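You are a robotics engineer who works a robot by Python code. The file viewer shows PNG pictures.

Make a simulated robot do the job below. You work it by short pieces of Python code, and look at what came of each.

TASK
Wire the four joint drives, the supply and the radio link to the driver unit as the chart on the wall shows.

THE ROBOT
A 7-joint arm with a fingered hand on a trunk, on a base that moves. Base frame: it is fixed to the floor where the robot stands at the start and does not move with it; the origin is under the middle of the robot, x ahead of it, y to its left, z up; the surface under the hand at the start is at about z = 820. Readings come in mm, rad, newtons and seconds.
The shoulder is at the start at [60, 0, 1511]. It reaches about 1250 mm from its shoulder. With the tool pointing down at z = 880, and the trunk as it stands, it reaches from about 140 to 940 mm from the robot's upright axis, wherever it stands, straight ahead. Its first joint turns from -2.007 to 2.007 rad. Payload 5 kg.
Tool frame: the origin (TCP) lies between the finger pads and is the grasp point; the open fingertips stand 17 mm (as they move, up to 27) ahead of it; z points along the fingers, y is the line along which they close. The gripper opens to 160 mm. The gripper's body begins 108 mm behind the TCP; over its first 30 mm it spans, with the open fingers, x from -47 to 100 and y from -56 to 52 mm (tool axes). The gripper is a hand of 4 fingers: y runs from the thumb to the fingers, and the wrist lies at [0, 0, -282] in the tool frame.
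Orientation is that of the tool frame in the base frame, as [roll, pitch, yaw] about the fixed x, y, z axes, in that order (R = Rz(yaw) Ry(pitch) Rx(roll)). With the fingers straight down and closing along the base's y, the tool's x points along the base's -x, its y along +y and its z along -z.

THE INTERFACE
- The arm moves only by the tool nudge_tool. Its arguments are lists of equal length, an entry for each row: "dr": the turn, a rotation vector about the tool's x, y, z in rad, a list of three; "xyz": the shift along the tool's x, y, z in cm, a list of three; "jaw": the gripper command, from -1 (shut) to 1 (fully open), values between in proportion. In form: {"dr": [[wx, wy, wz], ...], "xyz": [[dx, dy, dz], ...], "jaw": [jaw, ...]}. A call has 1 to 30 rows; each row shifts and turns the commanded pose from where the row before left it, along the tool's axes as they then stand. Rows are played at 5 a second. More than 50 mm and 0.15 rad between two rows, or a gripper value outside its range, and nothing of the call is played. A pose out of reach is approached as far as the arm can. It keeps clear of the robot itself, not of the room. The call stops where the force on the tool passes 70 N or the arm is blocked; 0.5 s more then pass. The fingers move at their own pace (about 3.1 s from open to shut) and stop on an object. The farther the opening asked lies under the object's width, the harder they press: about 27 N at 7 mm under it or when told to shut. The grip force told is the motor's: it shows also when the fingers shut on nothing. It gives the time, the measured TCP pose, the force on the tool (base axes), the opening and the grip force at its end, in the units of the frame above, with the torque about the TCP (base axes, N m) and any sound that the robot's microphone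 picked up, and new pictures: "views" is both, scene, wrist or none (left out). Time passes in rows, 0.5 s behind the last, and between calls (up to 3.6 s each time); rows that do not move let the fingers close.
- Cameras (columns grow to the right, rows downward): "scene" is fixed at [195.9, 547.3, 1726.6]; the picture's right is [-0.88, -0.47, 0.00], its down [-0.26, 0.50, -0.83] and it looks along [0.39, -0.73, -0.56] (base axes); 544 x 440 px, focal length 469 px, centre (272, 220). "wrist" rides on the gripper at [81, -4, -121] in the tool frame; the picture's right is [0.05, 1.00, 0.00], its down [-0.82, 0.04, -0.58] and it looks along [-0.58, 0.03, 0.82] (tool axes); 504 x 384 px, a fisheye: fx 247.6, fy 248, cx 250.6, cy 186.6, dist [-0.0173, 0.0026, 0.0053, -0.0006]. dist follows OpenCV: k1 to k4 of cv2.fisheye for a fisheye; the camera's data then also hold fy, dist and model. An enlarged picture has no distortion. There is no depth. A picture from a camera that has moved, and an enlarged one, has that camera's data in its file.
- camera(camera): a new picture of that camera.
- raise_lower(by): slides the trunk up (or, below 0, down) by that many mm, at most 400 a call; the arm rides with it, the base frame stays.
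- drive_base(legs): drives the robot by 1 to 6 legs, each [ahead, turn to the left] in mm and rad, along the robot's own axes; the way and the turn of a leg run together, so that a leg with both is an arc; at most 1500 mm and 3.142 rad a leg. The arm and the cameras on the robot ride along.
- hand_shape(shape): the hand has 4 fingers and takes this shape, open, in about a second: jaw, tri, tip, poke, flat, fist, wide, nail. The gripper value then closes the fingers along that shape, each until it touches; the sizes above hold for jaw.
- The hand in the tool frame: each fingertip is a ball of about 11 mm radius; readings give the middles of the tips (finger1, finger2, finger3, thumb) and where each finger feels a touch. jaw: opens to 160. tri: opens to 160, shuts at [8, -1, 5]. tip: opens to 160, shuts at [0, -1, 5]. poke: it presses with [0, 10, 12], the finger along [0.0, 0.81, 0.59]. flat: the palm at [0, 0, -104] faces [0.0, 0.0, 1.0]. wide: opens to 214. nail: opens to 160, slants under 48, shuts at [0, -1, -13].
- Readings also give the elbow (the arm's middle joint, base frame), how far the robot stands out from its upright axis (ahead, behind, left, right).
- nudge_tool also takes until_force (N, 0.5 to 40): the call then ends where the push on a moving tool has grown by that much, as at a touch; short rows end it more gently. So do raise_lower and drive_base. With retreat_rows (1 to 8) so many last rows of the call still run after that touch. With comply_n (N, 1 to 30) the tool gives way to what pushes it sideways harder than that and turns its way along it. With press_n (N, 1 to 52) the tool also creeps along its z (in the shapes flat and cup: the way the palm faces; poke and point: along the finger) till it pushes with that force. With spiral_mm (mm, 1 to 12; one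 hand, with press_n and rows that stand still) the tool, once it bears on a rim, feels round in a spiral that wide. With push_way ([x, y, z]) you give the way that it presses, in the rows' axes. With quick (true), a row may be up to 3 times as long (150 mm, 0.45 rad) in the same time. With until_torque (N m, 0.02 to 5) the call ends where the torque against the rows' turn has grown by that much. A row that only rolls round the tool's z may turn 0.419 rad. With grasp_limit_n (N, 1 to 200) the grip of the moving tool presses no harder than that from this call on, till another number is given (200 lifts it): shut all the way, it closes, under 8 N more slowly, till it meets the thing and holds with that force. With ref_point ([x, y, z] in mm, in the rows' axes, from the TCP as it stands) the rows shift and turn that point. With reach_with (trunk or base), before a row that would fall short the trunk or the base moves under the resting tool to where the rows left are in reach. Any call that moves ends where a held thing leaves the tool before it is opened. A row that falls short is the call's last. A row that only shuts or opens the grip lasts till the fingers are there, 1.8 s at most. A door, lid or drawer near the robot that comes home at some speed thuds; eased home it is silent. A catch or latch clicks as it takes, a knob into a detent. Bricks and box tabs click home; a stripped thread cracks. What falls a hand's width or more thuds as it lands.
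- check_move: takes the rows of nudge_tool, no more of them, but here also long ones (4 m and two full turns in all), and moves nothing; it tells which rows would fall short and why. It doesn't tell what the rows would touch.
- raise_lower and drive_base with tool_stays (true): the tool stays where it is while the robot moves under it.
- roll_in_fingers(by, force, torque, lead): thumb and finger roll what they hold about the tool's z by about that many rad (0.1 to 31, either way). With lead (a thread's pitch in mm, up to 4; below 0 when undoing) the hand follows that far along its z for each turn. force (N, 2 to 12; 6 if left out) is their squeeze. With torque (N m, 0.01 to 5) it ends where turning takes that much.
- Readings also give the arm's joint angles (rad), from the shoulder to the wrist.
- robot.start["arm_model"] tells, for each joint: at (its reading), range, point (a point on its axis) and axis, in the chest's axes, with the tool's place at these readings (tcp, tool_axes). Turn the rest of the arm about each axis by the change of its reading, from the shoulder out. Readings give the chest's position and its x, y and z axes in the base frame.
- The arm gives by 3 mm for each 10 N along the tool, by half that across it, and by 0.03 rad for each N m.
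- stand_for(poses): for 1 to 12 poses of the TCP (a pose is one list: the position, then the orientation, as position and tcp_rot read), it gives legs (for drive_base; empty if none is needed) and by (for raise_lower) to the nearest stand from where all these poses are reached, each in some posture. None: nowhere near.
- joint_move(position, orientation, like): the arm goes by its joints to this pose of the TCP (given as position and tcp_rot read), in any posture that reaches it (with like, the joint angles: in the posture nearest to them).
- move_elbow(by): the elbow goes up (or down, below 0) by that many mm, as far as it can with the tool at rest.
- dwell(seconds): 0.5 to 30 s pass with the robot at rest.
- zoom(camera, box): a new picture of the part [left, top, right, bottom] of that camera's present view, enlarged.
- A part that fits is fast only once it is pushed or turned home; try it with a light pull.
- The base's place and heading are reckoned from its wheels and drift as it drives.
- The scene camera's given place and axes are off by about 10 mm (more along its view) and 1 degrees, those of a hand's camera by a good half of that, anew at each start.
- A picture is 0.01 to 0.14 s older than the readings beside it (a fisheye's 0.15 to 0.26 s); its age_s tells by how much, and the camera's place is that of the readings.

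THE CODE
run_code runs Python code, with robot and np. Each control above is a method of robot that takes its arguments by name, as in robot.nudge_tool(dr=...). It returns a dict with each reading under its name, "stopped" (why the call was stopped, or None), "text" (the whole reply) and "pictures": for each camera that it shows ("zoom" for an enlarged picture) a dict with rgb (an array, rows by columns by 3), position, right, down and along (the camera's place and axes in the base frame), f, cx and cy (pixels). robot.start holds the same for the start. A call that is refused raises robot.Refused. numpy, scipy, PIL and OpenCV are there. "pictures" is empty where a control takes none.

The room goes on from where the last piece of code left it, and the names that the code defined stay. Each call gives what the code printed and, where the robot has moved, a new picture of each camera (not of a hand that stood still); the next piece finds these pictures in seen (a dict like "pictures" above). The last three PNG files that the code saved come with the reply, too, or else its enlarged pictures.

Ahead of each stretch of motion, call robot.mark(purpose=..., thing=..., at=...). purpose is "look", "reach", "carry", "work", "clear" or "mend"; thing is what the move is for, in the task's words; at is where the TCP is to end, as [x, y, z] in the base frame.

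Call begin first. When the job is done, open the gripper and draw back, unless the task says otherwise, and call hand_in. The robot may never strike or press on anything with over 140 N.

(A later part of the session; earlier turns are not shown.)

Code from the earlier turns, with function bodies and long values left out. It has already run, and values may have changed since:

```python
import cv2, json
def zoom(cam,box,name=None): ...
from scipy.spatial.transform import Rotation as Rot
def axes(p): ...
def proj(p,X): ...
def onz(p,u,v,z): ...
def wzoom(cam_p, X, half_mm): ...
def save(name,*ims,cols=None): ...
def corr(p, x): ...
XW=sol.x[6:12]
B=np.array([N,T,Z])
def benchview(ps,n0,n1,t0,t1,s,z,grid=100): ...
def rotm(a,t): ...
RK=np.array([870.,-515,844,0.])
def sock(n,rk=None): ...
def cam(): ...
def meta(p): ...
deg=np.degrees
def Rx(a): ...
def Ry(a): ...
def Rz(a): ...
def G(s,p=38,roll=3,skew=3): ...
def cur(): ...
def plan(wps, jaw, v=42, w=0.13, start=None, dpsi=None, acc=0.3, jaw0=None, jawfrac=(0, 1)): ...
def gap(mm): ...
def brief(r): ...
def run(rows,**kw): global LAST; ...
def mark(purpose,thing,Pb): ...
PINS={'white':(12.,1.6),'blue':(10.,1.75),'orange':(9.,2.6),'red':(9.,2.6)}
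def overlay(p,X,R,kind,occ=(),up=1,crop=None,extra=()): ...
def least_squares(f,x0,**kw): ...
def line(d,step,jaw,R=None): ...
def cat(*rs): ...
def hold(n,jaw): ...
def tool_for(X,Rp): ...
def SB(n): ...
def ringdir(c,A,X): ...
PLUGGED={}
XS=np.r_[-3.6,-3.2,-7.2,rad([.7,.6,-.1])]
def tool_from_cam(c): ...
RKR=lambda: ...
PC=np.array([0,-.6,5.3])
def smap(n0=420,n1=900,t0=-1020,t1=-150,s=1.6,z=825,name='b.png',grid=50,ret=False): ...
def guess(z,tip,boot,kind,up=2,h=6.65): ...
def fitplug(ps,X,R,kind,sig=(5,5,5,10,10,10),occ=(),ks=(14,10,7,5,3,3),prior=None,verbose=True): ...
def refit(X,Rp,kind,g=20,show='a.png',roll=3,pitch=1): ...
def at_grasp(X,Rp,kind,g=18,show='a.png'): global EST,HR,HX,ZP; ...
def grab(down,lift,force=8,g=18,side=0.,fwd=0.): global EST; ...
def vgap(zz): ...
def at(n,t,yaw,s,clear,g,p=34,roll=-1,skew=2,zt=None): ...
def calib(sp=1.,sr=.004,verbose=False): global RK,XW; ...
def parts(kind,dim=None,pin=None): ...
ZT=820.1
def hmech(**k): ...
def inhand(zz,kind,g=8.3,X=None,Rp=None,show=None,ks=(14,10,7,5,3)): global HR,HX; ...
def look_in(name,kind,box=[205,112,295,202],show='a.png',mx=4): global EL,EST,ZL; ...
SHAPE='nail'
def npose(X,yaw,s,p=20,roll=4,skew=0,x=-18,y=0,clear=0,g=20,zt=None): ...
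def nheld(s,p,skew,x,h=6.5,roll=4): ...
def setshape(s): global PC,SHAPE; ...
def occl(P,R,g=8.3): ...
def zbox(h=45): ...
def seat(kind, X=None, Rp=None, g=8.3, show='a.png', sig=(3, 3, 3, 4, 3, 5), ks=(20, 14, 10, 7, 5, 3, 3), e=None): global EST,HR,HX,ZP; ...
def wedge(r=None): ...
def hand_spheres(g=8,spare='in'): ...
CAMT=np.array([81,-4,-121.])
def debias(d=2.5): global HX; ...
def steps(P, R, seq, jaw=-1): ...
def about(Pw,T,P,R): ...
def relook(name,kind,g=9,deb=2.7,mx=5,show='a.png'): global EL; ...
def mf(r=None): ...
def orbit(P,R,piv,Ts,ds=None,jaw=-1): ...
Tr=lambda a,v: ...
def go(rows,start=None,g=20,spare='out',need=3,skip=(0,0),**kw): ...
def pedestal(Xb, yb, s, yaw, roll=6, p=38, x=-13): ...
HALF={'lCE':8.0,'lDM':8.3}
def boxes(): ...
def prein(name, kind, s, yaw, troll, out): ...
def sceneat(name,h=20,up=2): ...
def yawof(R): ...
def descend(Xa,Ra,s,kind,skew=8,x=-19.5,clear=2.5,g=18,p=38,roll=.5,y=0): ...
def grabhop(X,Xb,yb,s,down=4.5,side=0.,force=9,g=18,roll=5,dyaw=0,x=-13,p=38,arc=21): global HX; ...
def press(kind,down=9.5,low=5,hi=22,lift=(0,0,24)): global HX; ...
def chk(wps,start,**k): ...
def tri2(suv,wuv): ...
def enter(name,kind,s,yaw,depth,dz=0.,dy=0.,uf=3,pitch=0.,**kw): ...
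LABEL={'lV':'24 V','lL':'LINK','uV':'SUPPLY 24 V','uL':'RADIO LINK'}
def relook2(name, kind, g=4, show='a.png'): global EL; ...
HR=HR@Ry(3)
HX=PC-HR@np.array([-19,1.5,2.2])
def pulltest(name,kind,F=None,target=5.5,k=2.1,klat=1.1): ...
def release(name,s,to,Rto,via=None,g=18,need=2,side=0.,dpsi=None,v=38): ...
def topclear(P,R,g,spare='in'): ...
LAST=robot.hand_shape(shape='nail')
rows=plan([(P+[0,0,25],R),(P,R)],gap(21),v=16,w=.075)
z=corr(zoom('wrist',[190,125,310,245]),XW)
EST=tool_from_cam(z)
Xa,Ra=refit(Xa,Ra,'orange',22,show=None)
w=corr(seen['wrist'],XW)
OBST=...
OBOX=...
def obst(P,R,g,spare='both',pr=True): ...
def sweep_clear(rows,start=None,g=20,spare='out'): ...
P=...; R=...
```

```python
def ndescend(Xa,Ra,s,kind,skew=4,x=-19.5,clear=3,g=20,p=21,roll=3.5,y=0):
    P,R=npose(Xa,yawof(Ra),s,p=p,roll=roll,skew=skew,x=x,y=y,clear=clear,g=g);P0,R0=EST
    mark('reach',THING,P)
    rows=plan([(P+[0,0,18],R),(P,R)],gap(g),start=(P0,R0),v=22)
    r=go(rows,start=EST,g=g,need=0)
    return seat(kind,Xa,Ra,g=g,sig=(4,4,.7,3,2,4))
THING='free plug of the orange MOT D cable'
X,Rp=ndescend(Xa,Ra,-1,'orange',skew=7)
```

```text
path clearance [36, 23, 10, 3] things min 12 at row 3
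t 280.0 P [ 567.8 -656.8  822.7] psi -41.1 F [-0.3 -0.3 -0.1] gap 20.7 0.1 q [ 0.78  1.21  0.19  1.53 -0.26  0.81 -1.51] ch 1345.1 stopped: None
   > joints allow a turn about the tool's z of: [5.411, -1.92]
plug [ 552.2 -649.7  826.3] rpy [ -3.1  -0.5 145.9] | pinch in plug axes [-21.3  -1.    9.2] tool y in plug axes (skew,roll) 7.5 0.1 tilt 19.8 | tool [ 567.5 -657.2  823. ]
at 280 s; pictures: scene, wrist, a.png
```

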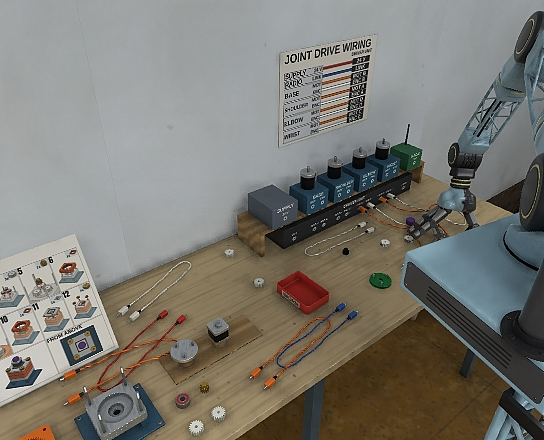

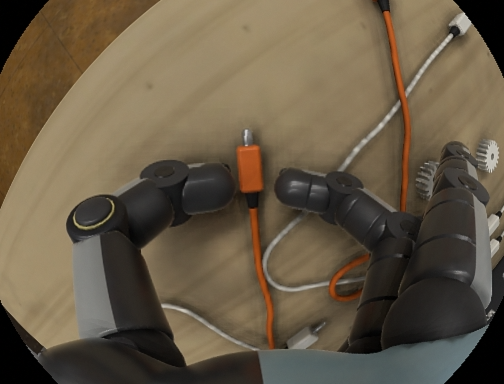

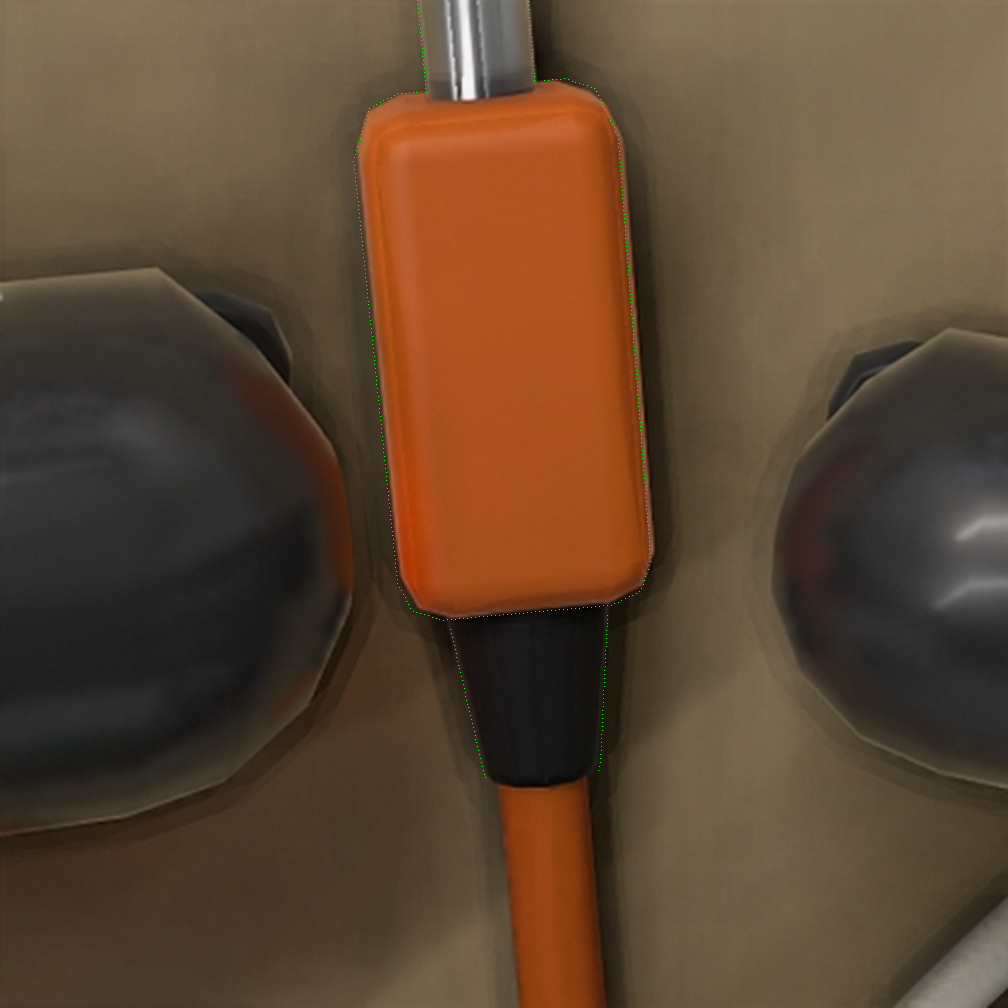

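```python
def zbox(h=45):
    rev=HR[0,0]>0
    v=(156 if rev else 160) if SHAPE=='tip' else (165 if rev else 187)
    h=h+3 if rev else h
    return [250-h,v-h,250+h,v+h]
def ngrab(kind,x=-19,down=3.6,force=16,g=20,lift=(0,0,22),show='a.png'):
    global HX
    P0,R0=EST;Rp=R0@HR;pc=HR.T@(PC-HX);s=-1 if HR[0,0]>0 else 1
    off=P0+R0@PC-(P0+R0@HX);fw=Rp[:,0]*[1,1,0];fw/=np.linalg.norm(fw);lf=np.array([-fw[1],fw[0],0])
    d=(x-off@fw)*fw-(off@lf+.3*s)*lf+[0,0,-down];HX=HX-R0.T@(d+[0,0,1.5])
    r=run(cat(line(d,2.5,gap(g),R0),hold(1,gap(g)),hold(2,-1),plan([(P0+d+[0,0,10],None),(P0+d+lift,R0)],-1,start=(P0+d,R0),v=12,acc=.4)),grasp_limit_n=force);wedge()
    return seat(kind,g=8,sig=(3,3,2,4,3,6),ks=(30,20,14,10,7,5,3,3),show=show)
X,Rp=ngrab('orange')
```

```text
t 282.8 P [ 566.2 -656.8  841.9] psi -41.0 F [0.1 0.  0.7] gap 6.8 6.8 q [ 0.79  1.17  0.2   1.55 -0.25  0.81 -1.51] ch 1345.0 stopped: None
   > touch: [-, [-0.2, 5.1, -11.3], -, [0.3, -7.6, -12.2]]
   > joints allow a turn about the tool's z of: [5.411, -1.92]
   wedge: f2 x 0 z 1 deg (r 7.7) | th x 4 z 12 deg (r 11.2)
plug [ 553.6 -648.9  846.6] rpy [ -2.2  -2.5 144. ] | pinch in plug axes [-18.6   0.1   8. ] tool y in plug axes (skew,roll) 5.4 1.3 tilt 17.9 | tool [ 566.  -656.2  841.5]
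at 283 s; pictures: scene, wrist, a.png
```

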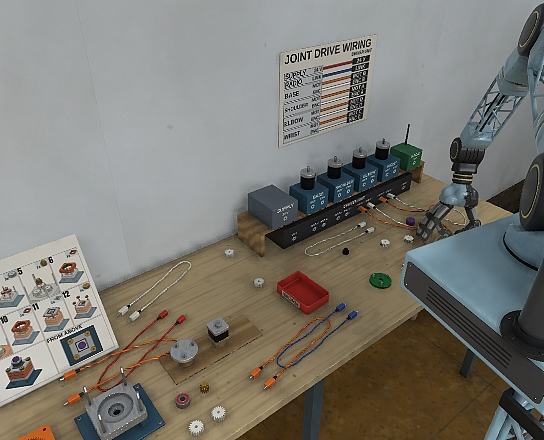

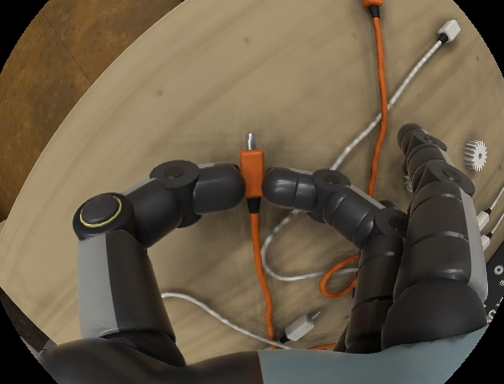

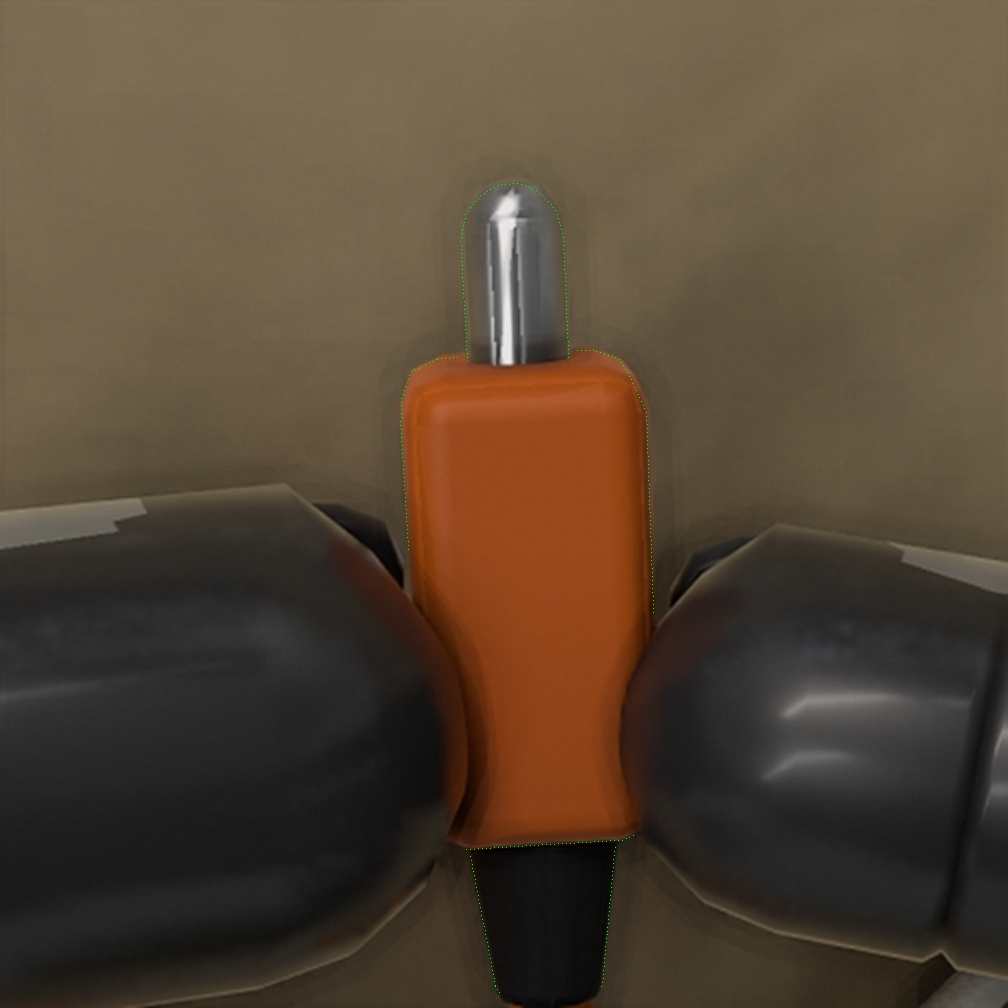

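```python
HR=HR@Ry(1.2);HX=PC-HR@np.array([-18.6,.1,7.5])
for ro in(10,14,17,20,23,26,29):
    o=[]
    for out in(8,-3,-9.5):
        P,R=prein('uEM','orange',-1,0,ro,out);C,rr,nm=hand_spheres(7,'in');o.append('%5.1f %-18s'%topclear(P,R,7))
    print(ro,*o)
```

```text
10   1.4 spare/drv-180       -9.6 spare/drv-180      -10.5 spare/drv-180     
14   1.4 spare/drv-180       -9.0 sparenail/drv-180   -9.0 sparenail/drv-180 
17   1.4 sparenail/drv-180   -7.8 sparenail/drv-180   -7.8 sparenail/drv-180 
20   1.4 sparenail/drv-180   -6.4 sparenail/drv-180   -6.4 sparenail/drv-180 
23   1.4 sparenail/drv-180   -4.7 sparenail/drv-180   -4.8 sparenail/drv-180 
26   1.4 sparenail/drv-180   -2.8 sparenail/drv-180   -3.5 sparenail/drv-180 
29   2.3 sparenail/drv-180    1.1 sparenail/drv-180   -1.5 sparenail/drv-180
at 283 s; pictures: none, as the robot has not moved
```

```python
def allclear(P,R,g,spare='in',top=3):
    C,rr,nm=hand_spheres(g,spare);W=(C@R.T+P-RK[:3])@rotm([0,0,1],RK[3]);o={}
    for k,b in boxes().items():
        if k.startswith('mot'):
            c=int(k[3:]);q=np.c_[np.hypot(W[:,0]-45,W[:,1]-c)-23,np.maximum(137-W[:,2],W[:,2]-215)]
        else: b=np.array(b,float);q=np.maximum(b[:,0]-W,W-b[:,1])
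        d=np.linalg.norm(np.maximum(q,0),axis=1)+np.minimum(q.max(1),0)-rr
        for i in np.argsort(d)[:10]: key=nm[i]+'/'+k;o[key]=min(o.get(key,1e9),d[i])
    return ', '.join('%s %.1f'%a for a in sorted(o.items(),key=lambda a:a[1])[:top])
for ro in(31,34,37,41):
    for ex in(0,5,9):
        for out in(-3,-9.5):
            P,R=prein('uEM','orange',-1,0,ro,out);R2=R@Ry(ex);
            if (R2[0,2]<R[0,2]): R2=R@Ry(-ex)
            print(ro,ex,out,allclear(P+R@PC-R2@PC,R2,7))
```

```text
31 0 -3 cam/mot60 0.1, sparenail/drv-180 2.3, spare/drv-180 5.2
31 0 -9.5 cam/mot60 -2.5, sparenail/drv-180 0.8, th/drv-60 4.7
31 5 -3 sparenail/drv-180 3.8, spare/drv-180 8.0, cam/mot60 8.5
31 5 -9.5 sparenail/drv-180 3.6, cam/mot60 4.2, th/drv-60 4.9
31 9 -3 sparenail/drv-180 6.0, spare/drv-180 10.3, spare/drv-60 10.4
31 9 -9.5 th/drv-60 5.0, sparenail/drv-180 6.0, thnail/drv-60 6.5
34 0 -3 cam/mot60 -5.7, sparenail/drv-180 6.8, spare/drv-180 10.1
34 0 -9.5 cam/mot60 -7.9, th/drv-60 4.7, th/drv60 6.0
34 5 -3 cam/mot60 3.9, sparenail/drv-180 9.2, spare/drv-60 10.7
34 5 -9.5 cam/mot60 -1.0, th/drv-60 4.9, thnail/drv-60 6.8
34 9 -3 sparenail/drv-180 11.5, th/drv-60 11.5, spare/drv-60 11.5
34 9 -9.5 th/drv-60 5.0, thnail/drv-60 6.5, cam/mot60 7.3
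37 0 -3 cam/mot60 -10.9, th/drv-60 11.2, spare/drv-60 11.2
37 0 -9.5 cam/mot60 -12.7, th/drv-60 4.7, th/drv60 6.2
37 5 -3 cam/mot60 0.5, th/drv-60 11.4, spare/drv-60 12.3
37 5 -9.5 cam/mot60 -5.3, th/drv-60 4.9, thnail/drv-60 6.8
37 9 -3 cam/mot60 10.6, th/drv-60 11.5, thnail/drv-60 13.0
37 9 -9.5 cam/mot60 4.4, th/drv-60 5.0, thnail/drv-60 6.5
41 0 -3 cam/mot60 -13.9, th/drv-60 11.2, th/drv60 12.7
41 0 -9.5 cam/mot60 -19.3, th/drv-60 4.7, th/drv60 6.4
41 5 -3 cam/mot60 -0.8, th/drv-60 11.4, thnail/drv-60 13.3
41 5 -9.5 cam/mot60 -7.3, th/drv-60 4.9, thnail/drv-60 6.8
41 9 -3 cam/mot60 9.8, th/drv-60 11.5, thnail/drv-60 13.0
41 9 -9.5 cam/mot60 3.4, th/drv-60 5.0, thnail/drv-60 6.5
at 283 s; pictures: none, as the robot has not moved
```

```python
P0,R0=EST
Pt,Rt=prein('uEM','orange',-1,-2,29,15);print(allclear(Pt,Rt,7))
mark('carry','orange cable plug to ELBOW MOT',Pt)
rows=plan([([574,-648,925],Rz(-18)@R0),([665,-595,985],None),([765,-562,965],Rz(14)@Rt),(Pt+[-18,0,6],Rt),(Pt,Rt)],-1,start=(P0,R0),v=26,w=.11,dpsi='cw')
r=go(rows,start=EST,g=7,spare='in',need=2,grasp_limit_n=27);wedge()
if r is not None: X,Rp=relook('uEM','orange',g=7,deb=0)
```

```text
sparenail/drv-180 5.5, spare/drv-180 9.4, spare/drv-60 15.7
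path clearance [7, 22, 45, 69, 86, 100, 112, 122, 132, 141, 139, 128, 119, 112, 107, 102, 97, 93, 90, 86, 81, 75, 67, 56, 45, 28, 13, 6] things min 23 at row 0
t 289.1 P [ 832.2 -558.4  935.4] psi 181.4 F [-0.  -0.7  0.3] gap 5.9 12.0 q [ 0.81  1.25  0.84  1.86  0.96 -0.99 -0.42] ch 1352.7 stopped: None
   > touch: [-, [-0.2, 5.3, -12.0], -, [-0.9, -8.1, -12.5]]
   > joints allow a turn about the tool's z of: [2.793, -6.109]
   wedge: f2 x 0 z -5 deg (r 7.5) | th x -4 z 6 deg (r 9.1)
pnp [] cost 0.0 shift [0. 0. 0.] turn [0. 0. 0.]
plug [ 847.2 -554.9  938.1] rpy [-28.8  -2.7  -0.2] | pinch in plug axes [-19.    0.2   8.4] tool y in plug axes (skew,roll) 2.2 0.3 tilt 17.7 | tool [ 832.4 -557.5  933.9]
tip-socket [-16.5  -0.8   0.2] face gap 26.0
at 289 s; pictures: scene, wrist, a.png
```

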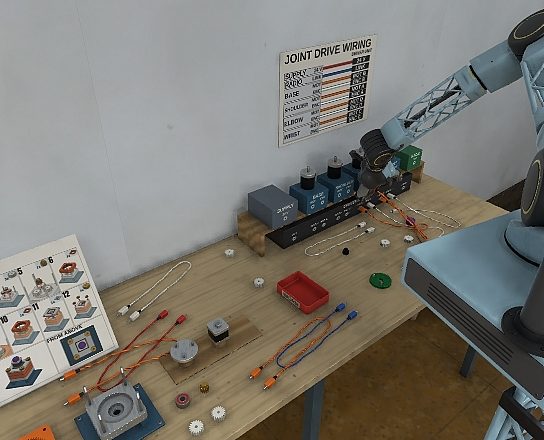

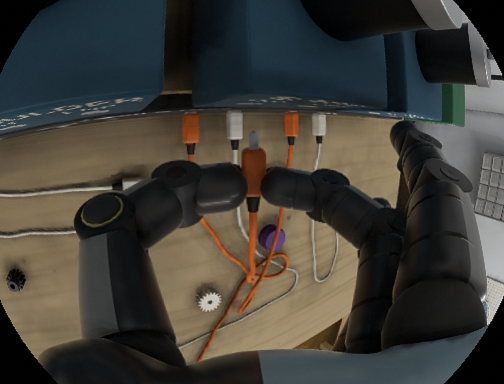

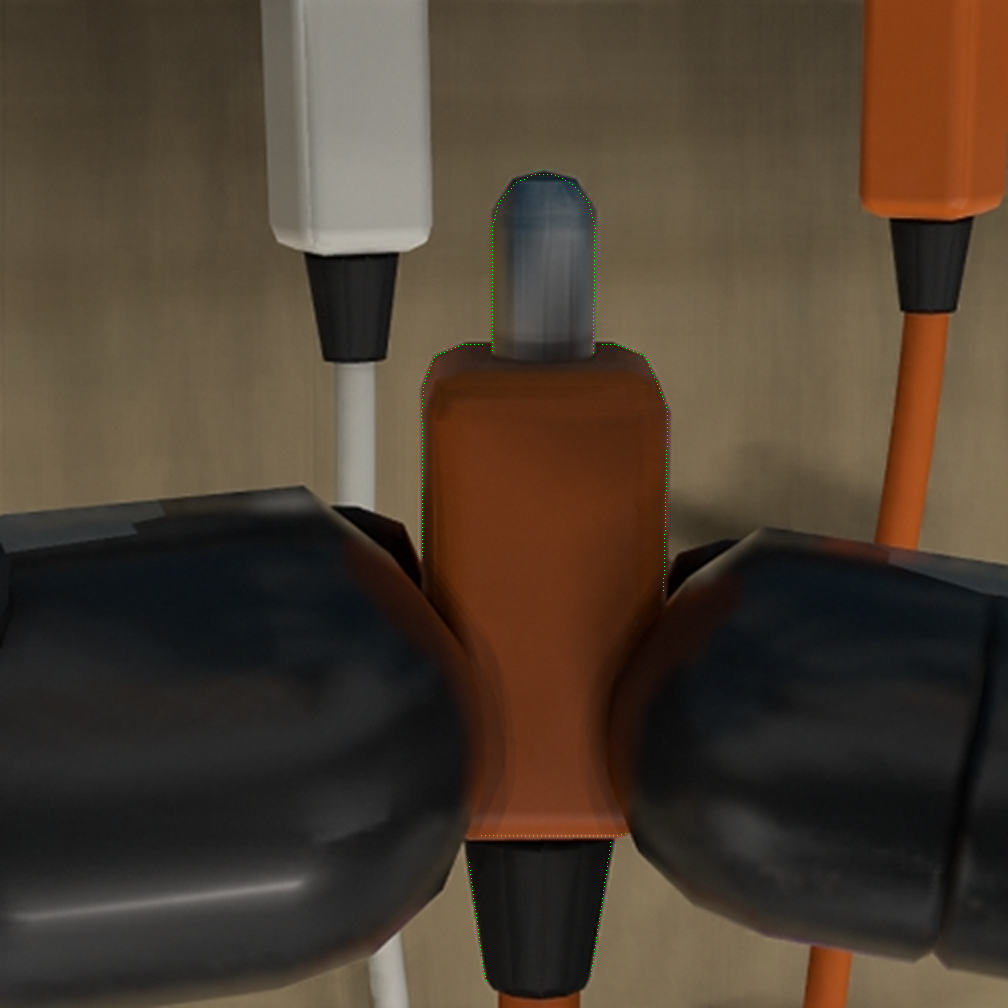

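```python
KIND=lambda k:'red' if k[1]=='V' else 'blue' if k[1]=='L' else 'orange' if k[2]=='M' else 'white'
PROLL={'lCE':-20,'lDM':28,'lDE':0,'lCM':1}
def plugobs(w=None,names=None,show=None):
    w=w or cam();wc=corr(w,XW);P,R=tool_from_cam(wc);oc=[(P+R@c,r+1.5) for c,r,n in zip(*hand_spheres(7,'in')) if n in('th','f2','spare')]
    obs={};ims=[]
    for k in names or PLUGGED:
        X0=SB(k)-.5*RKR()[:,0];v=B.T@X0-wc['position']
        if v@axes(wc)[2]/np.linalg.norm(v)<.6: continue
        uv=proj(wc,B.T@(X0-[13,0,0]))
        if not(25<uv[0]<480 and 25<uv[1]<360): continue
        cp=B@wc['position'];d=X0-[8,0,0]-cp;d/=np.linalg.norm(d)
        if any(np.linalg.norm(np.cross(c-cp,d))<r_+2 and (c-cp)@d<np.linalg.norm(X0-cp) for c,r_ in oc): continue
        z=corr(wzoom(wc,B.T@(X0-[16,0,0]),28),XW);R0=RKR()@Rx(PROLL.get(k,0))
        X,Rp=fitplug([z],X0,R0,KIND(k),sig=(3,3,.3,5,1,2),occ=oc,ks=(20,14,10,7,5,3,3),verbose=False)
        q=axes(z)@(B.T@X-z['position']);dd_=(B.T@X-z['position']);obs[k]=(axes(wc)@dd_/np.linalg.norm(dd_),X0)
        print(k,np.round(X-X0,1),np.round(Rot.from_matrix(Rp).as_euler('xyz',degrees=True),1));ims.append(overlay(z,X,Rp,KIND(k),oc))
    if show and ims: save(show,*ims[:4])
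    return w,obs
def pnp2(w,obs,v=None,tcp=True):
    c0=corr(meta(w),XW);dP=(cur()[0]-tool_from_cam(c0)[0])/2 if tcp else np.zeros(3);e0=axes(c0)@(B.T@dP)
    def res(e):
        c=corr(c0,e*[1,1,1,.01,.01,.01]);A=axes(c);r=list((e[:3]-e0)/.9)+list(e[3:]/.25)
        for k,(o,X0) in obs.items():
            d=B.T@X0-c['position'];L=np.linalg.norm(d);q=(A@d/L-o)*L/.35;l=np.linalg.norm(q);r+=list(q*np.sqrt(np.log1p((l/2)**2))*2/max(l,1e-9))
        for n,o in (v['obs'] if v else {}).items():
            q=(ringdir(c,A,sock(n))-o)/.0008;l=np.linalg.norm(q);r+=list(q*np.sqrt(np.log1p((l/2.5)**2))*2.5/max(l,1e-9))
        return np.array(r)
    s=least_squares(res,np.zeros(6));e=s.x*[1,1,1,.01,.01,.01]
    print('pnp2',list(obs),sorted(v['obs']) if v else '','cost %.1f'%s.cost,'shift',B@(e[:3]@axes(c0)),'turn',np.array2string(deg(e[3:]),precision=2));return e
w,obs=plugobs(show='b.png');EL=pnp2(w,obs)
X,Rp=seat('orange',g=7,sig=(2,2,1,3,3,4),e=EL,show=None);print('tip-socket',X+9.5*Rp[:,0]-SB('uEM'),'commanded',Pt)
```

```text
lCE [-1.1  1.1  0.1] [-10.    0.1  -0.5]
lDM [-1.4  1.4  0.4] [30.  -2.1  0.8]
lDE [-1.2  0.8 -0. ] [10.3  0.1  1.5]
lCM [-1.7  1.3  0.2] [ 0.3 -0.8 -2. ]
pnp2 ['lCE', 'lDM', 'lDE', 'lCM']  cost 2.4 shift [ 0.9 -1.   0.3] turn [ 0.08 -0.04  0.03]
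plug [ 848.2 -555.8  938.5] rpy [-28.8  -3.1   0. ] | pinch in plug axes [-18.9   0.2   8.4] tool y in plug axes (skew,roll) 2.2 0.3 tilt 17.3 | tool [ 833.5 -558.4  934.1]
tip-socket [-15.4  -1.6   0.7] commanded [ 834.5 -558.2  934.4]
at 289 s; pictures: none, as the robot has not moved
```

```python
HX=PC-HR@np.array([-18.8,.2,7.3])
def enter(name,kind,s,yaw,depth,dz=0.,dy=0.,uf=3,pitch=0.,g=6,dry=False,**kw):
    P0,R0=EST;Rp=R0@HR;roll=Rot.from_matrix(Rp).as_euler('xyz',degrees=True)[0]
    Rt=RKR()@Rz(s*yaw)@Ry(pitch)@Rx(roll);L=PINS[kind][0]
    Pt,Rtool=tool_for(SB(name)+[-2.5,dy,dz]-L*Rt[:,0],Rt)
    a=plan([(Pt+[-1.5,0,0],Rtool),(Pt,Rtool)],-1,start=(P0,R0),v=4.5,acc=.5)
    n=int(np.ceil((depth+2.5)/1.1));b,P1,R1=steps(Pt,Rtool,[([(depth+2.5)/n,0,0],None)]*n)
    print('at the mouth:',allclear(P1,R1,g),'| home:',allclear(P1+[L-depth,0,0],R1,g))
    if dry: return
    mark('work','%s plug into socket %s'%(kind,LABEL[name]),P1)
    r=run(cat(a,b,hold(2,-1)),until_force=uf,**kw);mf();wedge();return r
r=enter('uEM','orange',-1,-1.5,3,uf=4,pitch=-2.5)
w,obs=plugobs();EL=pnp2(w,obs)
X,Rp=seat('orange',g=7,sig=(2,2,.3,3,.5,4),e=EL);print('tip-socket',X+9.5*Rp[:,0]-SB('uEM'))
```

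```text
at the mouth: sparenail/drv-180 -0.6, spare/drv-180 2.4, cam/mot60 3.5 | home: sparenail/drv-180 -0.6, cam/mot60 0.2, spare/drv-180 2.4
t 291.7 P [ 850.4 -558.   933.3] psi 182.8 F [-0.3  1.1  0.3] gap 5.6 27.1 q [ 0.79  1.26  0.84  1.82  0.99 -0.97 -0.47] ch 1349.7 stopped: stopped in row 11: the force on the tool changed by as much as was asked; the commanded pose now lies on the row's line, as far along as the tool got
   > mean force: [-4.22, 3.09, 0.02]
   > touch: [[26.4, 103.2, 11.4], [-0.8, 5.6, -10.3], -, [0.7, -6.6, -10.5]]
   > joints allow a turn about the tool's z of: [2.793, -6.109]
   > stopped in row 11: the force on the tool changed by as much as was asked; the commanded pose now lies on the row's line, as far along as the tool got
   mean F (bench) [-5.1  1.1  0. ]
   wedge: f2 x -12 z 13 deg (r 8.0) | th x 5 z 15 deg (r 10.9)
lCE [-1.5 -0.2  0.1] [-10.2  -0.1  -0.5]
lDM [-1.5  0.   0.2] [31.  -1.3  0. ]
lDE [-1.7 -0.5 -0. ] [9.3 0.  1.3]
lCM [-1.5  0.   0.1] [ 0.4 -0.2 -2.4]
pnp2 ['lCE', 'lDM', 'lDE', 'lCM']  cost 0.8 shift [ 1.2 -0.1 -0.2] turn [ 0.08 -0.03 -0.02]
plug [ 865.7 -554.5  938. ] rpy [-28.5  -3.2   0.9] | pinch in plug axes [-18.9   0.2   7.4] tool y in plug axes (skew,roll) 1.8 0.4 tilt 17.2 | tool [ 851.  -557.8  932.8]
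tip-socket [ 2.  -0.3  0.2]
at 292 s; pictures: scene, wrist, a.png
```

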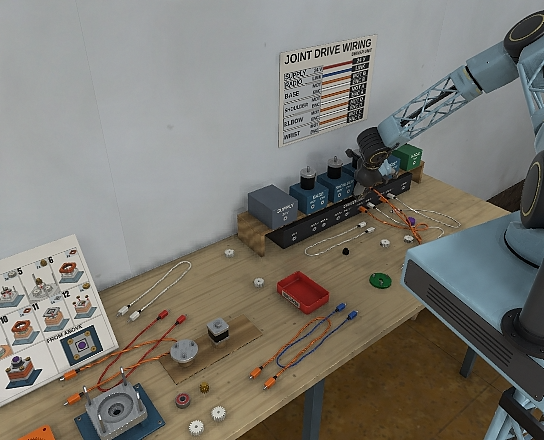

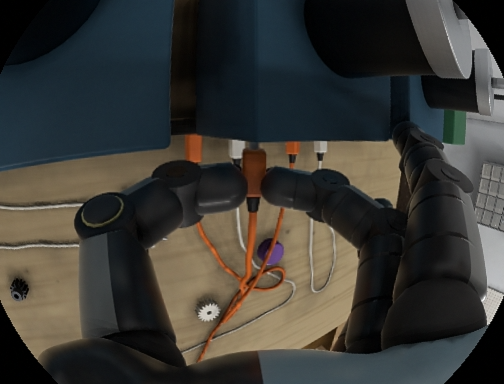

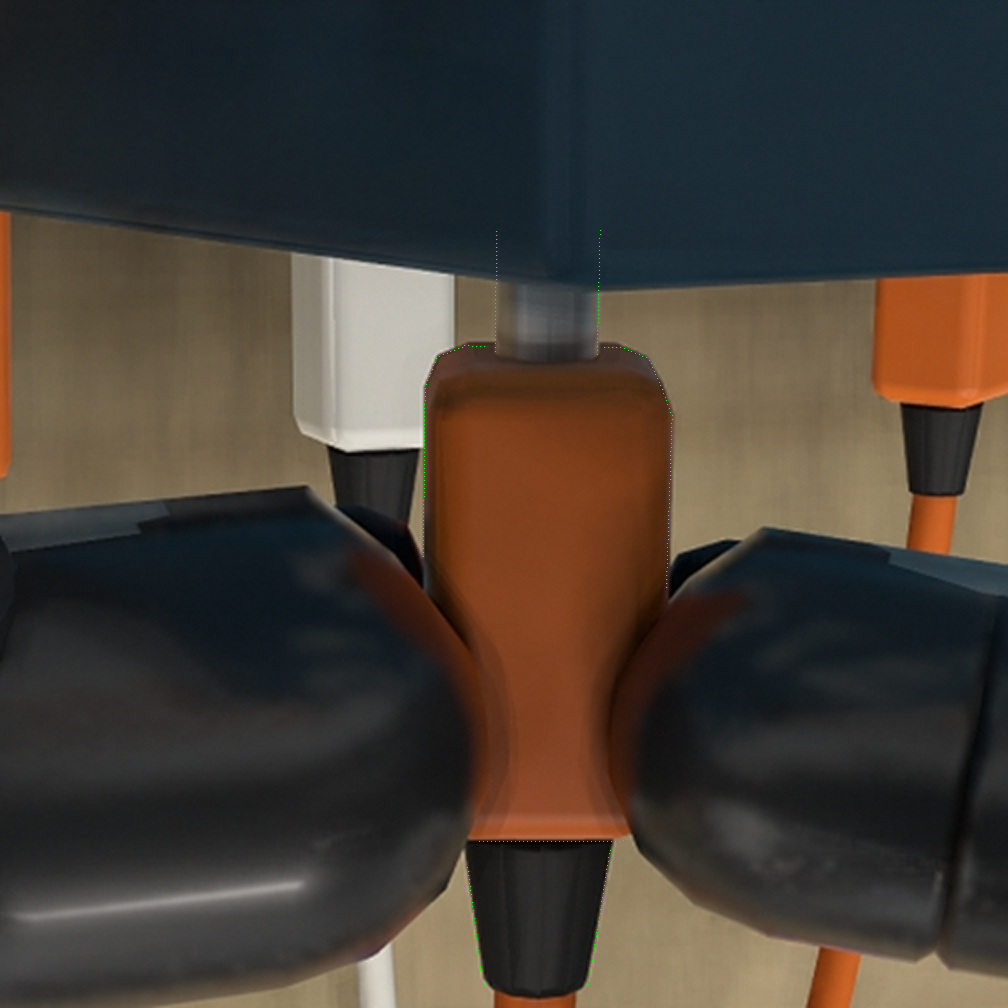

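```python
z=corr(zoom('scene',[325,135,405,205]),XS);im=cv2.resize(z['rgb'],None,fx=2.2,fy=2.2,interpolation=cv2.INTER_CUBIC)
P,R=EST
for c,r_,n in zip(*hand_spheres(6,'in')):
    if n=='cam':
        Wc=B.T@(P+R@c);q=proj(z,Wc)*2.2;cv2.circle(im,(int(q[0]),int(q[1])),int(2.2*r_*z['f']/np.linalg.norm(Wc-z['position'])),(0,255,0),1)
q=proj(z,B.T@(P+R@CAMT))*2.2;cv2.drawMarker(im,(int(q[0]),int(q[1])),(255,0,255),0,12)
save('a.png',im);print(P+R@np.array([90,-2,-138.])-RK[:3])
```

```text
[ 13.8  35.  229.2]
at 292 s; pictures: a.png
```

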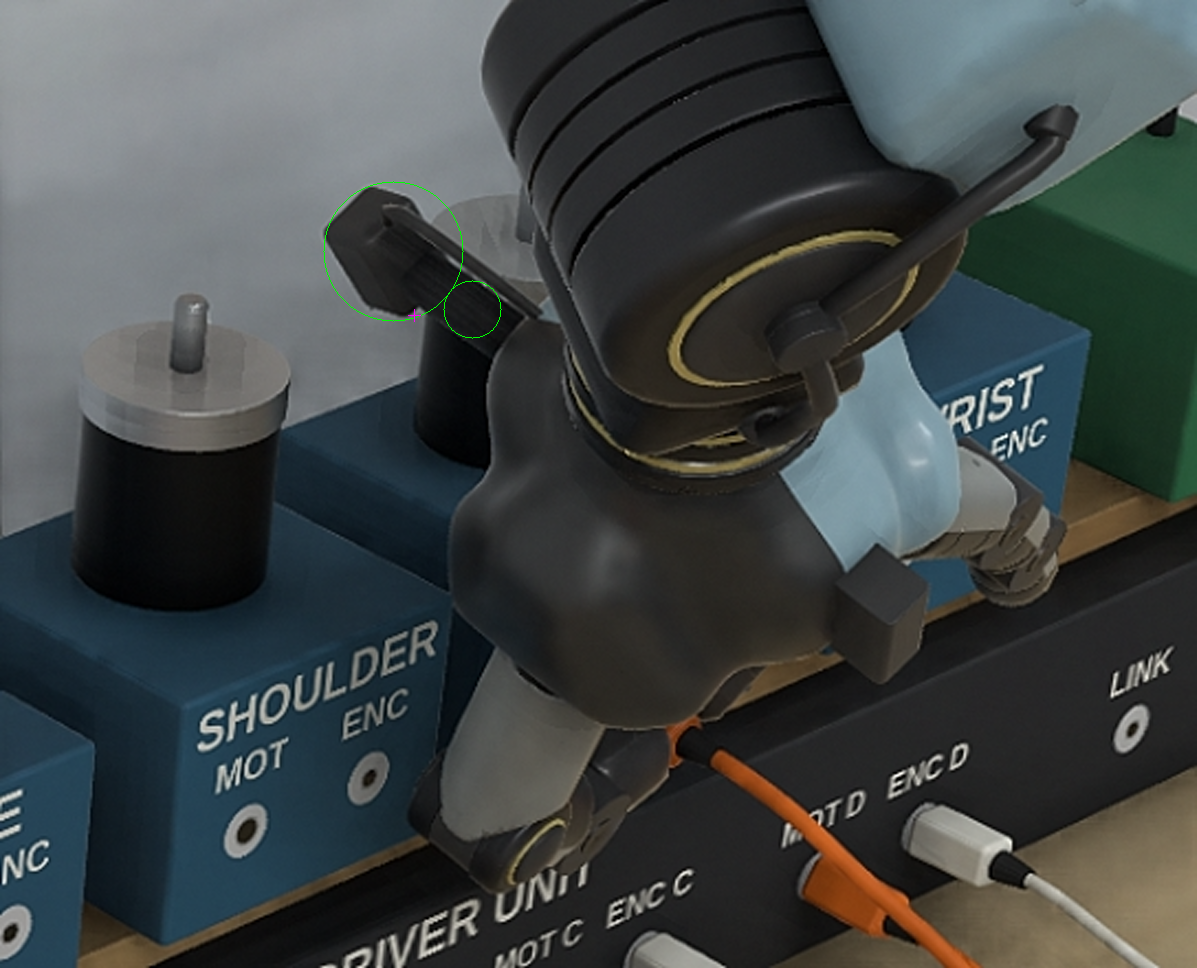

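```python
def rackpt(n,t,z_): return RK[:3]+RKR()@np.array([n,t,z_])
for z_ in(137,185,195,205,215,230):
    print(z_,np.round(proj(z,B.T@rackpt(45,60,z_))*2.2),np.round(proj(z,B.T@rackpt(22,60,z_))*2.2),np.round(proj(z,B.T@rackpt(45,-60,z_))*2.2))
```

```text
137 [191. 578.] [258. 614.] [531. 442.]
185 [207. 401.] [276. 436.] [552. 270.]
195 [211. 364.] [279. 398.] [556. 234.]
205 [214. 326.] [283. 360.] [561. 197.]
215 [218. 288.] [287. 322.] [565. 160.]
230 [223. 230.] [293. 264.] [572. 103.]
at 292 s; pictures: none, as the robot has not moved
```

```python
def _dists(P,R,g,spare):
    C,rr,nm=hand_spheres(g,spare);W=(C@R.T+P-RK[:3])@rotm([0,0,1],RK[3])
    for k,b in boxes().items():
        if k.startswith('mot'):
            c=int(k[3:]);rad=np.hypot(W[:,0]-48,W[:,1]-c-1);qs=[np.c_[rad-25,np.maximum(137-W[:,2],W[:,2]-197)],np.c_[rad-6,np.maximum(137-W[:,2],W[:,2]-218)]]
        else: b=np.array(b,float);qs=[np.maximum(b[:,0]-W,W-b[:,1])]
        yield k,np.min([np.linalg.norm(np.maximum(q,0),axis=1)+np.minimum(q.max(1),0)-rr for q in qs],0),nm
def topclear(P,R,g,spare='in'): return min((d.min(),nm[d.argmin()]+'/'+k) for k,d,nm in _dists(P,R,g,spare))
def allclear(P,R,g,spare='in',top=3):
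    o={}
    for k,d,nm in _dists(P,R,g,spare):
        for i in np.argsort(d)[:10]: key=nm[i]+'/'+k;o[key]=min(o.get(key,1e9),d[i])
    return ', '.join('%s %.1f'%a for a in sorted(o.items(),key=lambda a:a[1])[:top])
P0,R0=EST;tipw=P0+R0@(HX+8*HR[:,0]);ax=R0@HR[:,0]
a,P1,R1=orbit(P0,R0,tipw,[Ry(.6)@Tr(-1.2,ax)]*3,[[.3,0,0]]*3)
b,P2,R2=steps(P1,R1,[([1.35,0,0],None)]*10);print(allclear(P1+[7,0,0],R1,6))
r=run(cat(a,b,hold(2,-1)));F=mf();wedge();print(B@np.array(r['ft_torque']))
z=zoom('wrist',zbox());save('a.png',cv2.resize(z['rgb'],None,fx=2,fy=2))
```

```text
sparenail/drv-180 2.6, th/drv-60 6.1, cam/mot60 6.1
t 294.7 P [ 858.1 -557.4  935.6] psi 183.9 F [-16.5   2.2   0.7] gap 6.2 26.9 q [ 0.74  1.26  0.82  1.78  1.01 -1.02 -0.5 ] ch 1349.9 stopped: None
   > mean force: [-14.25, 8.97, 0.7]
   > touch: [-, [-1.2, 5.9, -10.4], -, [0.9, -7.1, -10.8]]
   > joints allow a turn about the tool's z of: [2.967, -6.283]
   > heard: snap
   mean F (bench) [-16.7   2.3   0.7]
   wedge: f2 x -15 z 12 deg (r 7.7) | th x 9 z 22 deg (r 11.9)
[ 0.  -0.1  0.1]
at 295 s; pictures: scene, wrist, a.png
```

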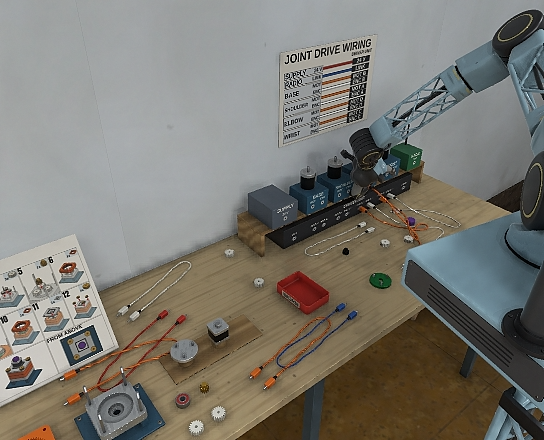

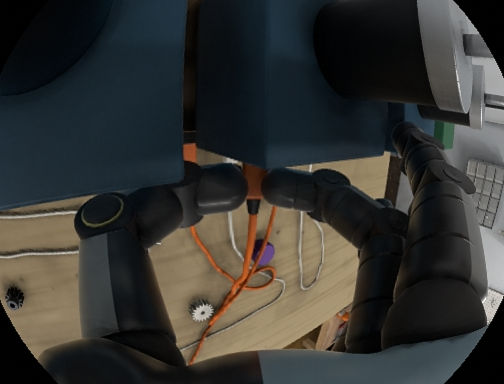

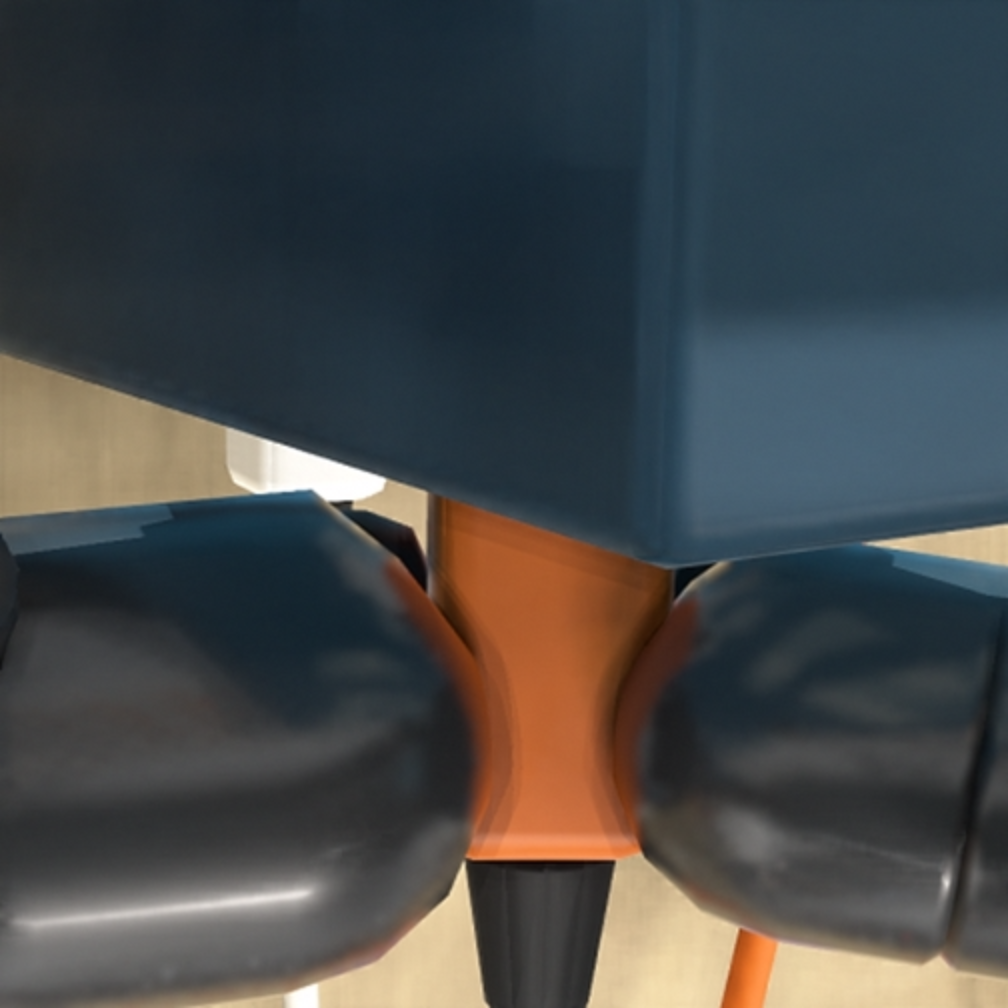

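```python
F=pulltest('uEM','orange',F=F)
if F[0]>3.5:
    PLUGGED['uEM']='O1';HALF['uEM']=8.5;PROLL['uEM']=-32
    r=release('uEM',-1,np.array([745,-600,1030.]),Rz(20)@G(-1,22,8,0),via=[([810,-550,990],None)],g=19)
    w=corr(cam(),XW)
    zs=[corr(zoom('wrist',[a,b,a+150,b+130]),XW) for a in(90,230,350) for b in(60,180)]
    im=benchview(zs,480,880,-900,-450,2.0,825,grid=50)
    ps=smap(480,880,-900,-450,2.0,name=None,ret=True)
    save('b.png',im,benchview(ps,480,880,-900,-450,2.0,825,grid=50))
```

```text
t 296.2 P [ 856.5 -556.4  935.6] psi 183.7 F [ 5.9 -1.8 -1.1] gap 5.6 26.8 q [ 0.74  1.25  0.81  1.79  1.01 -1.02 -0.49] ch 1348.8 stopped: None
   > mean force: [4.53, -4.25, -0.46]
   > touch: [-, [-1.0, 6.1, -10.0], -, [0.0, -7.6, -11.5]]
   > joints allow a turn about the tool's z of: [2.967, -6.283]
   mean F (bench) [ 5.9 -2.  -0.5]
path clearance [0, 1, 5, 16, 38, 60, 78, 80, 81, 82, 82] things min 160 at row 0
t 299.0 P [ 745.1 -600.9 1029. ] psi 201.5 F [-0.3  0.3 -0.4] gap 19.2 0.0 q [ 1.21  1.06  0.95  1.93  1.76 -0.47 -1.57] ch 1348.6 stopped: None
   > joints allow a turn about the tool's z of: [5.411, -1.396]
at 299 s; pictures: scene, wrist, a.png, b.png
```

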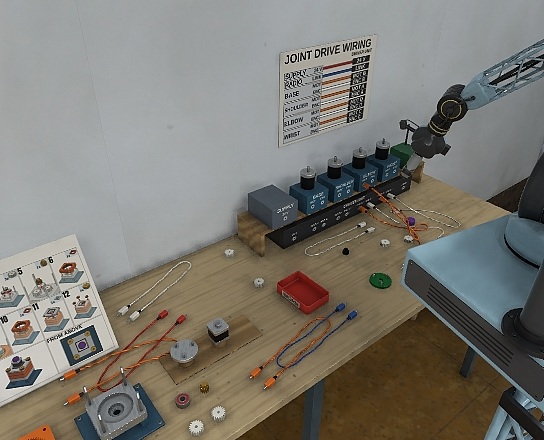

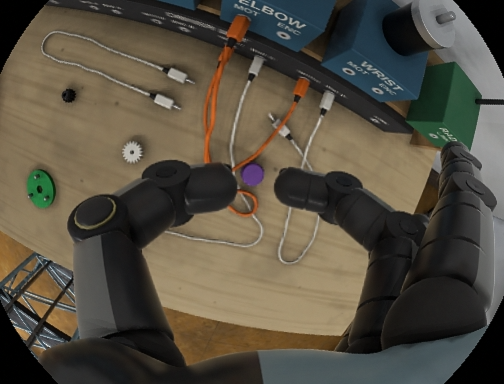

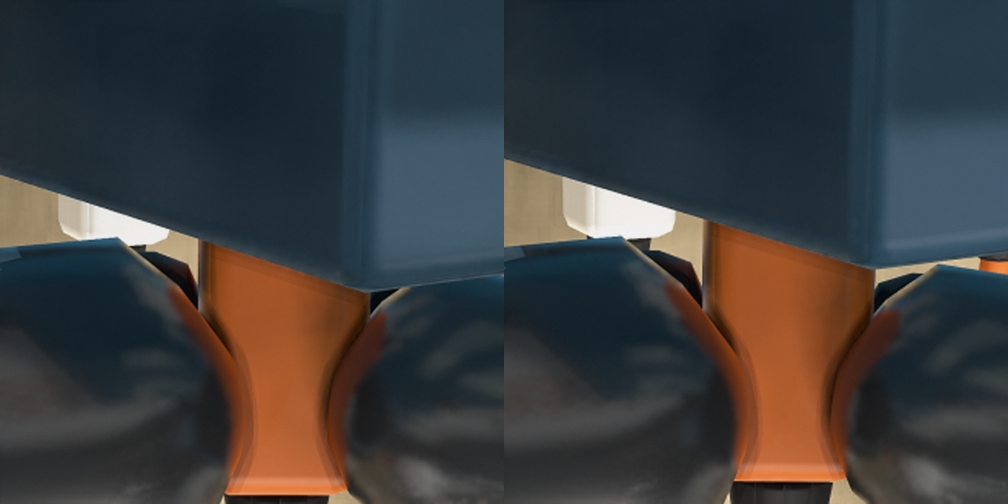

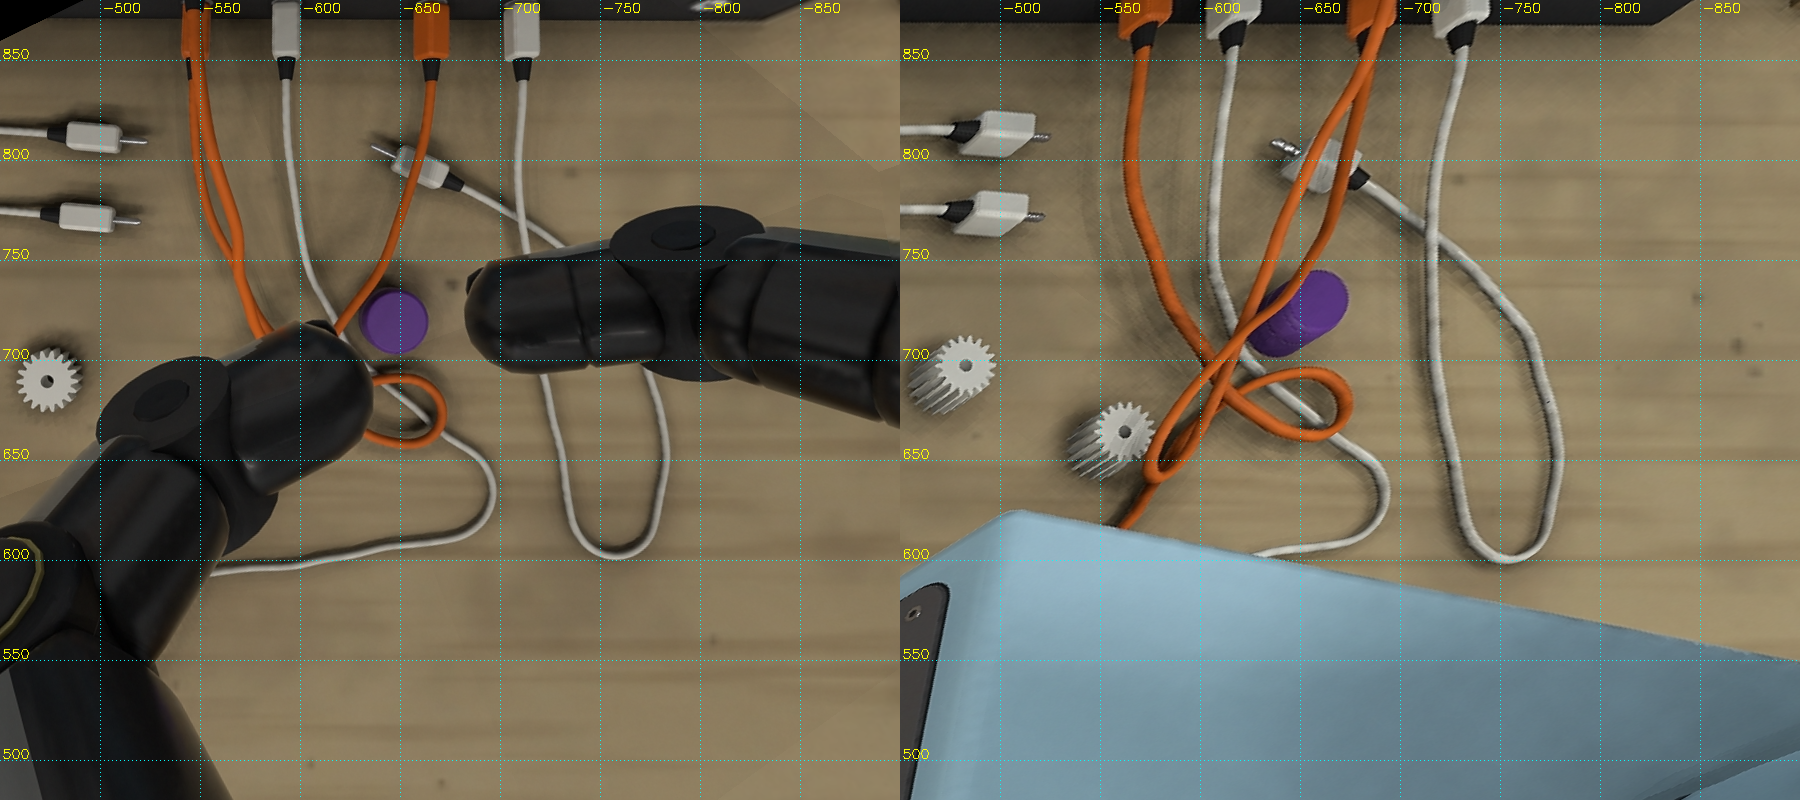

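```python
smap(420,900,-900,-150,1.8,825,'b.png')
w=cam();save('w.png',cv2.resize(w['rgb'],None,fx=2,fy=2,interpolation=cv2.INTER_CUBIC))
s_=robot.camera(camera='scene')['pictures']['scene'];save('s.png',cv2.resize(s_['rgb'],None,fx=2,fy=2,interpolation=cv2.INTER_CUBIC))
```

```text
at 299 s; pictures: b.png, w.png, s.png
```

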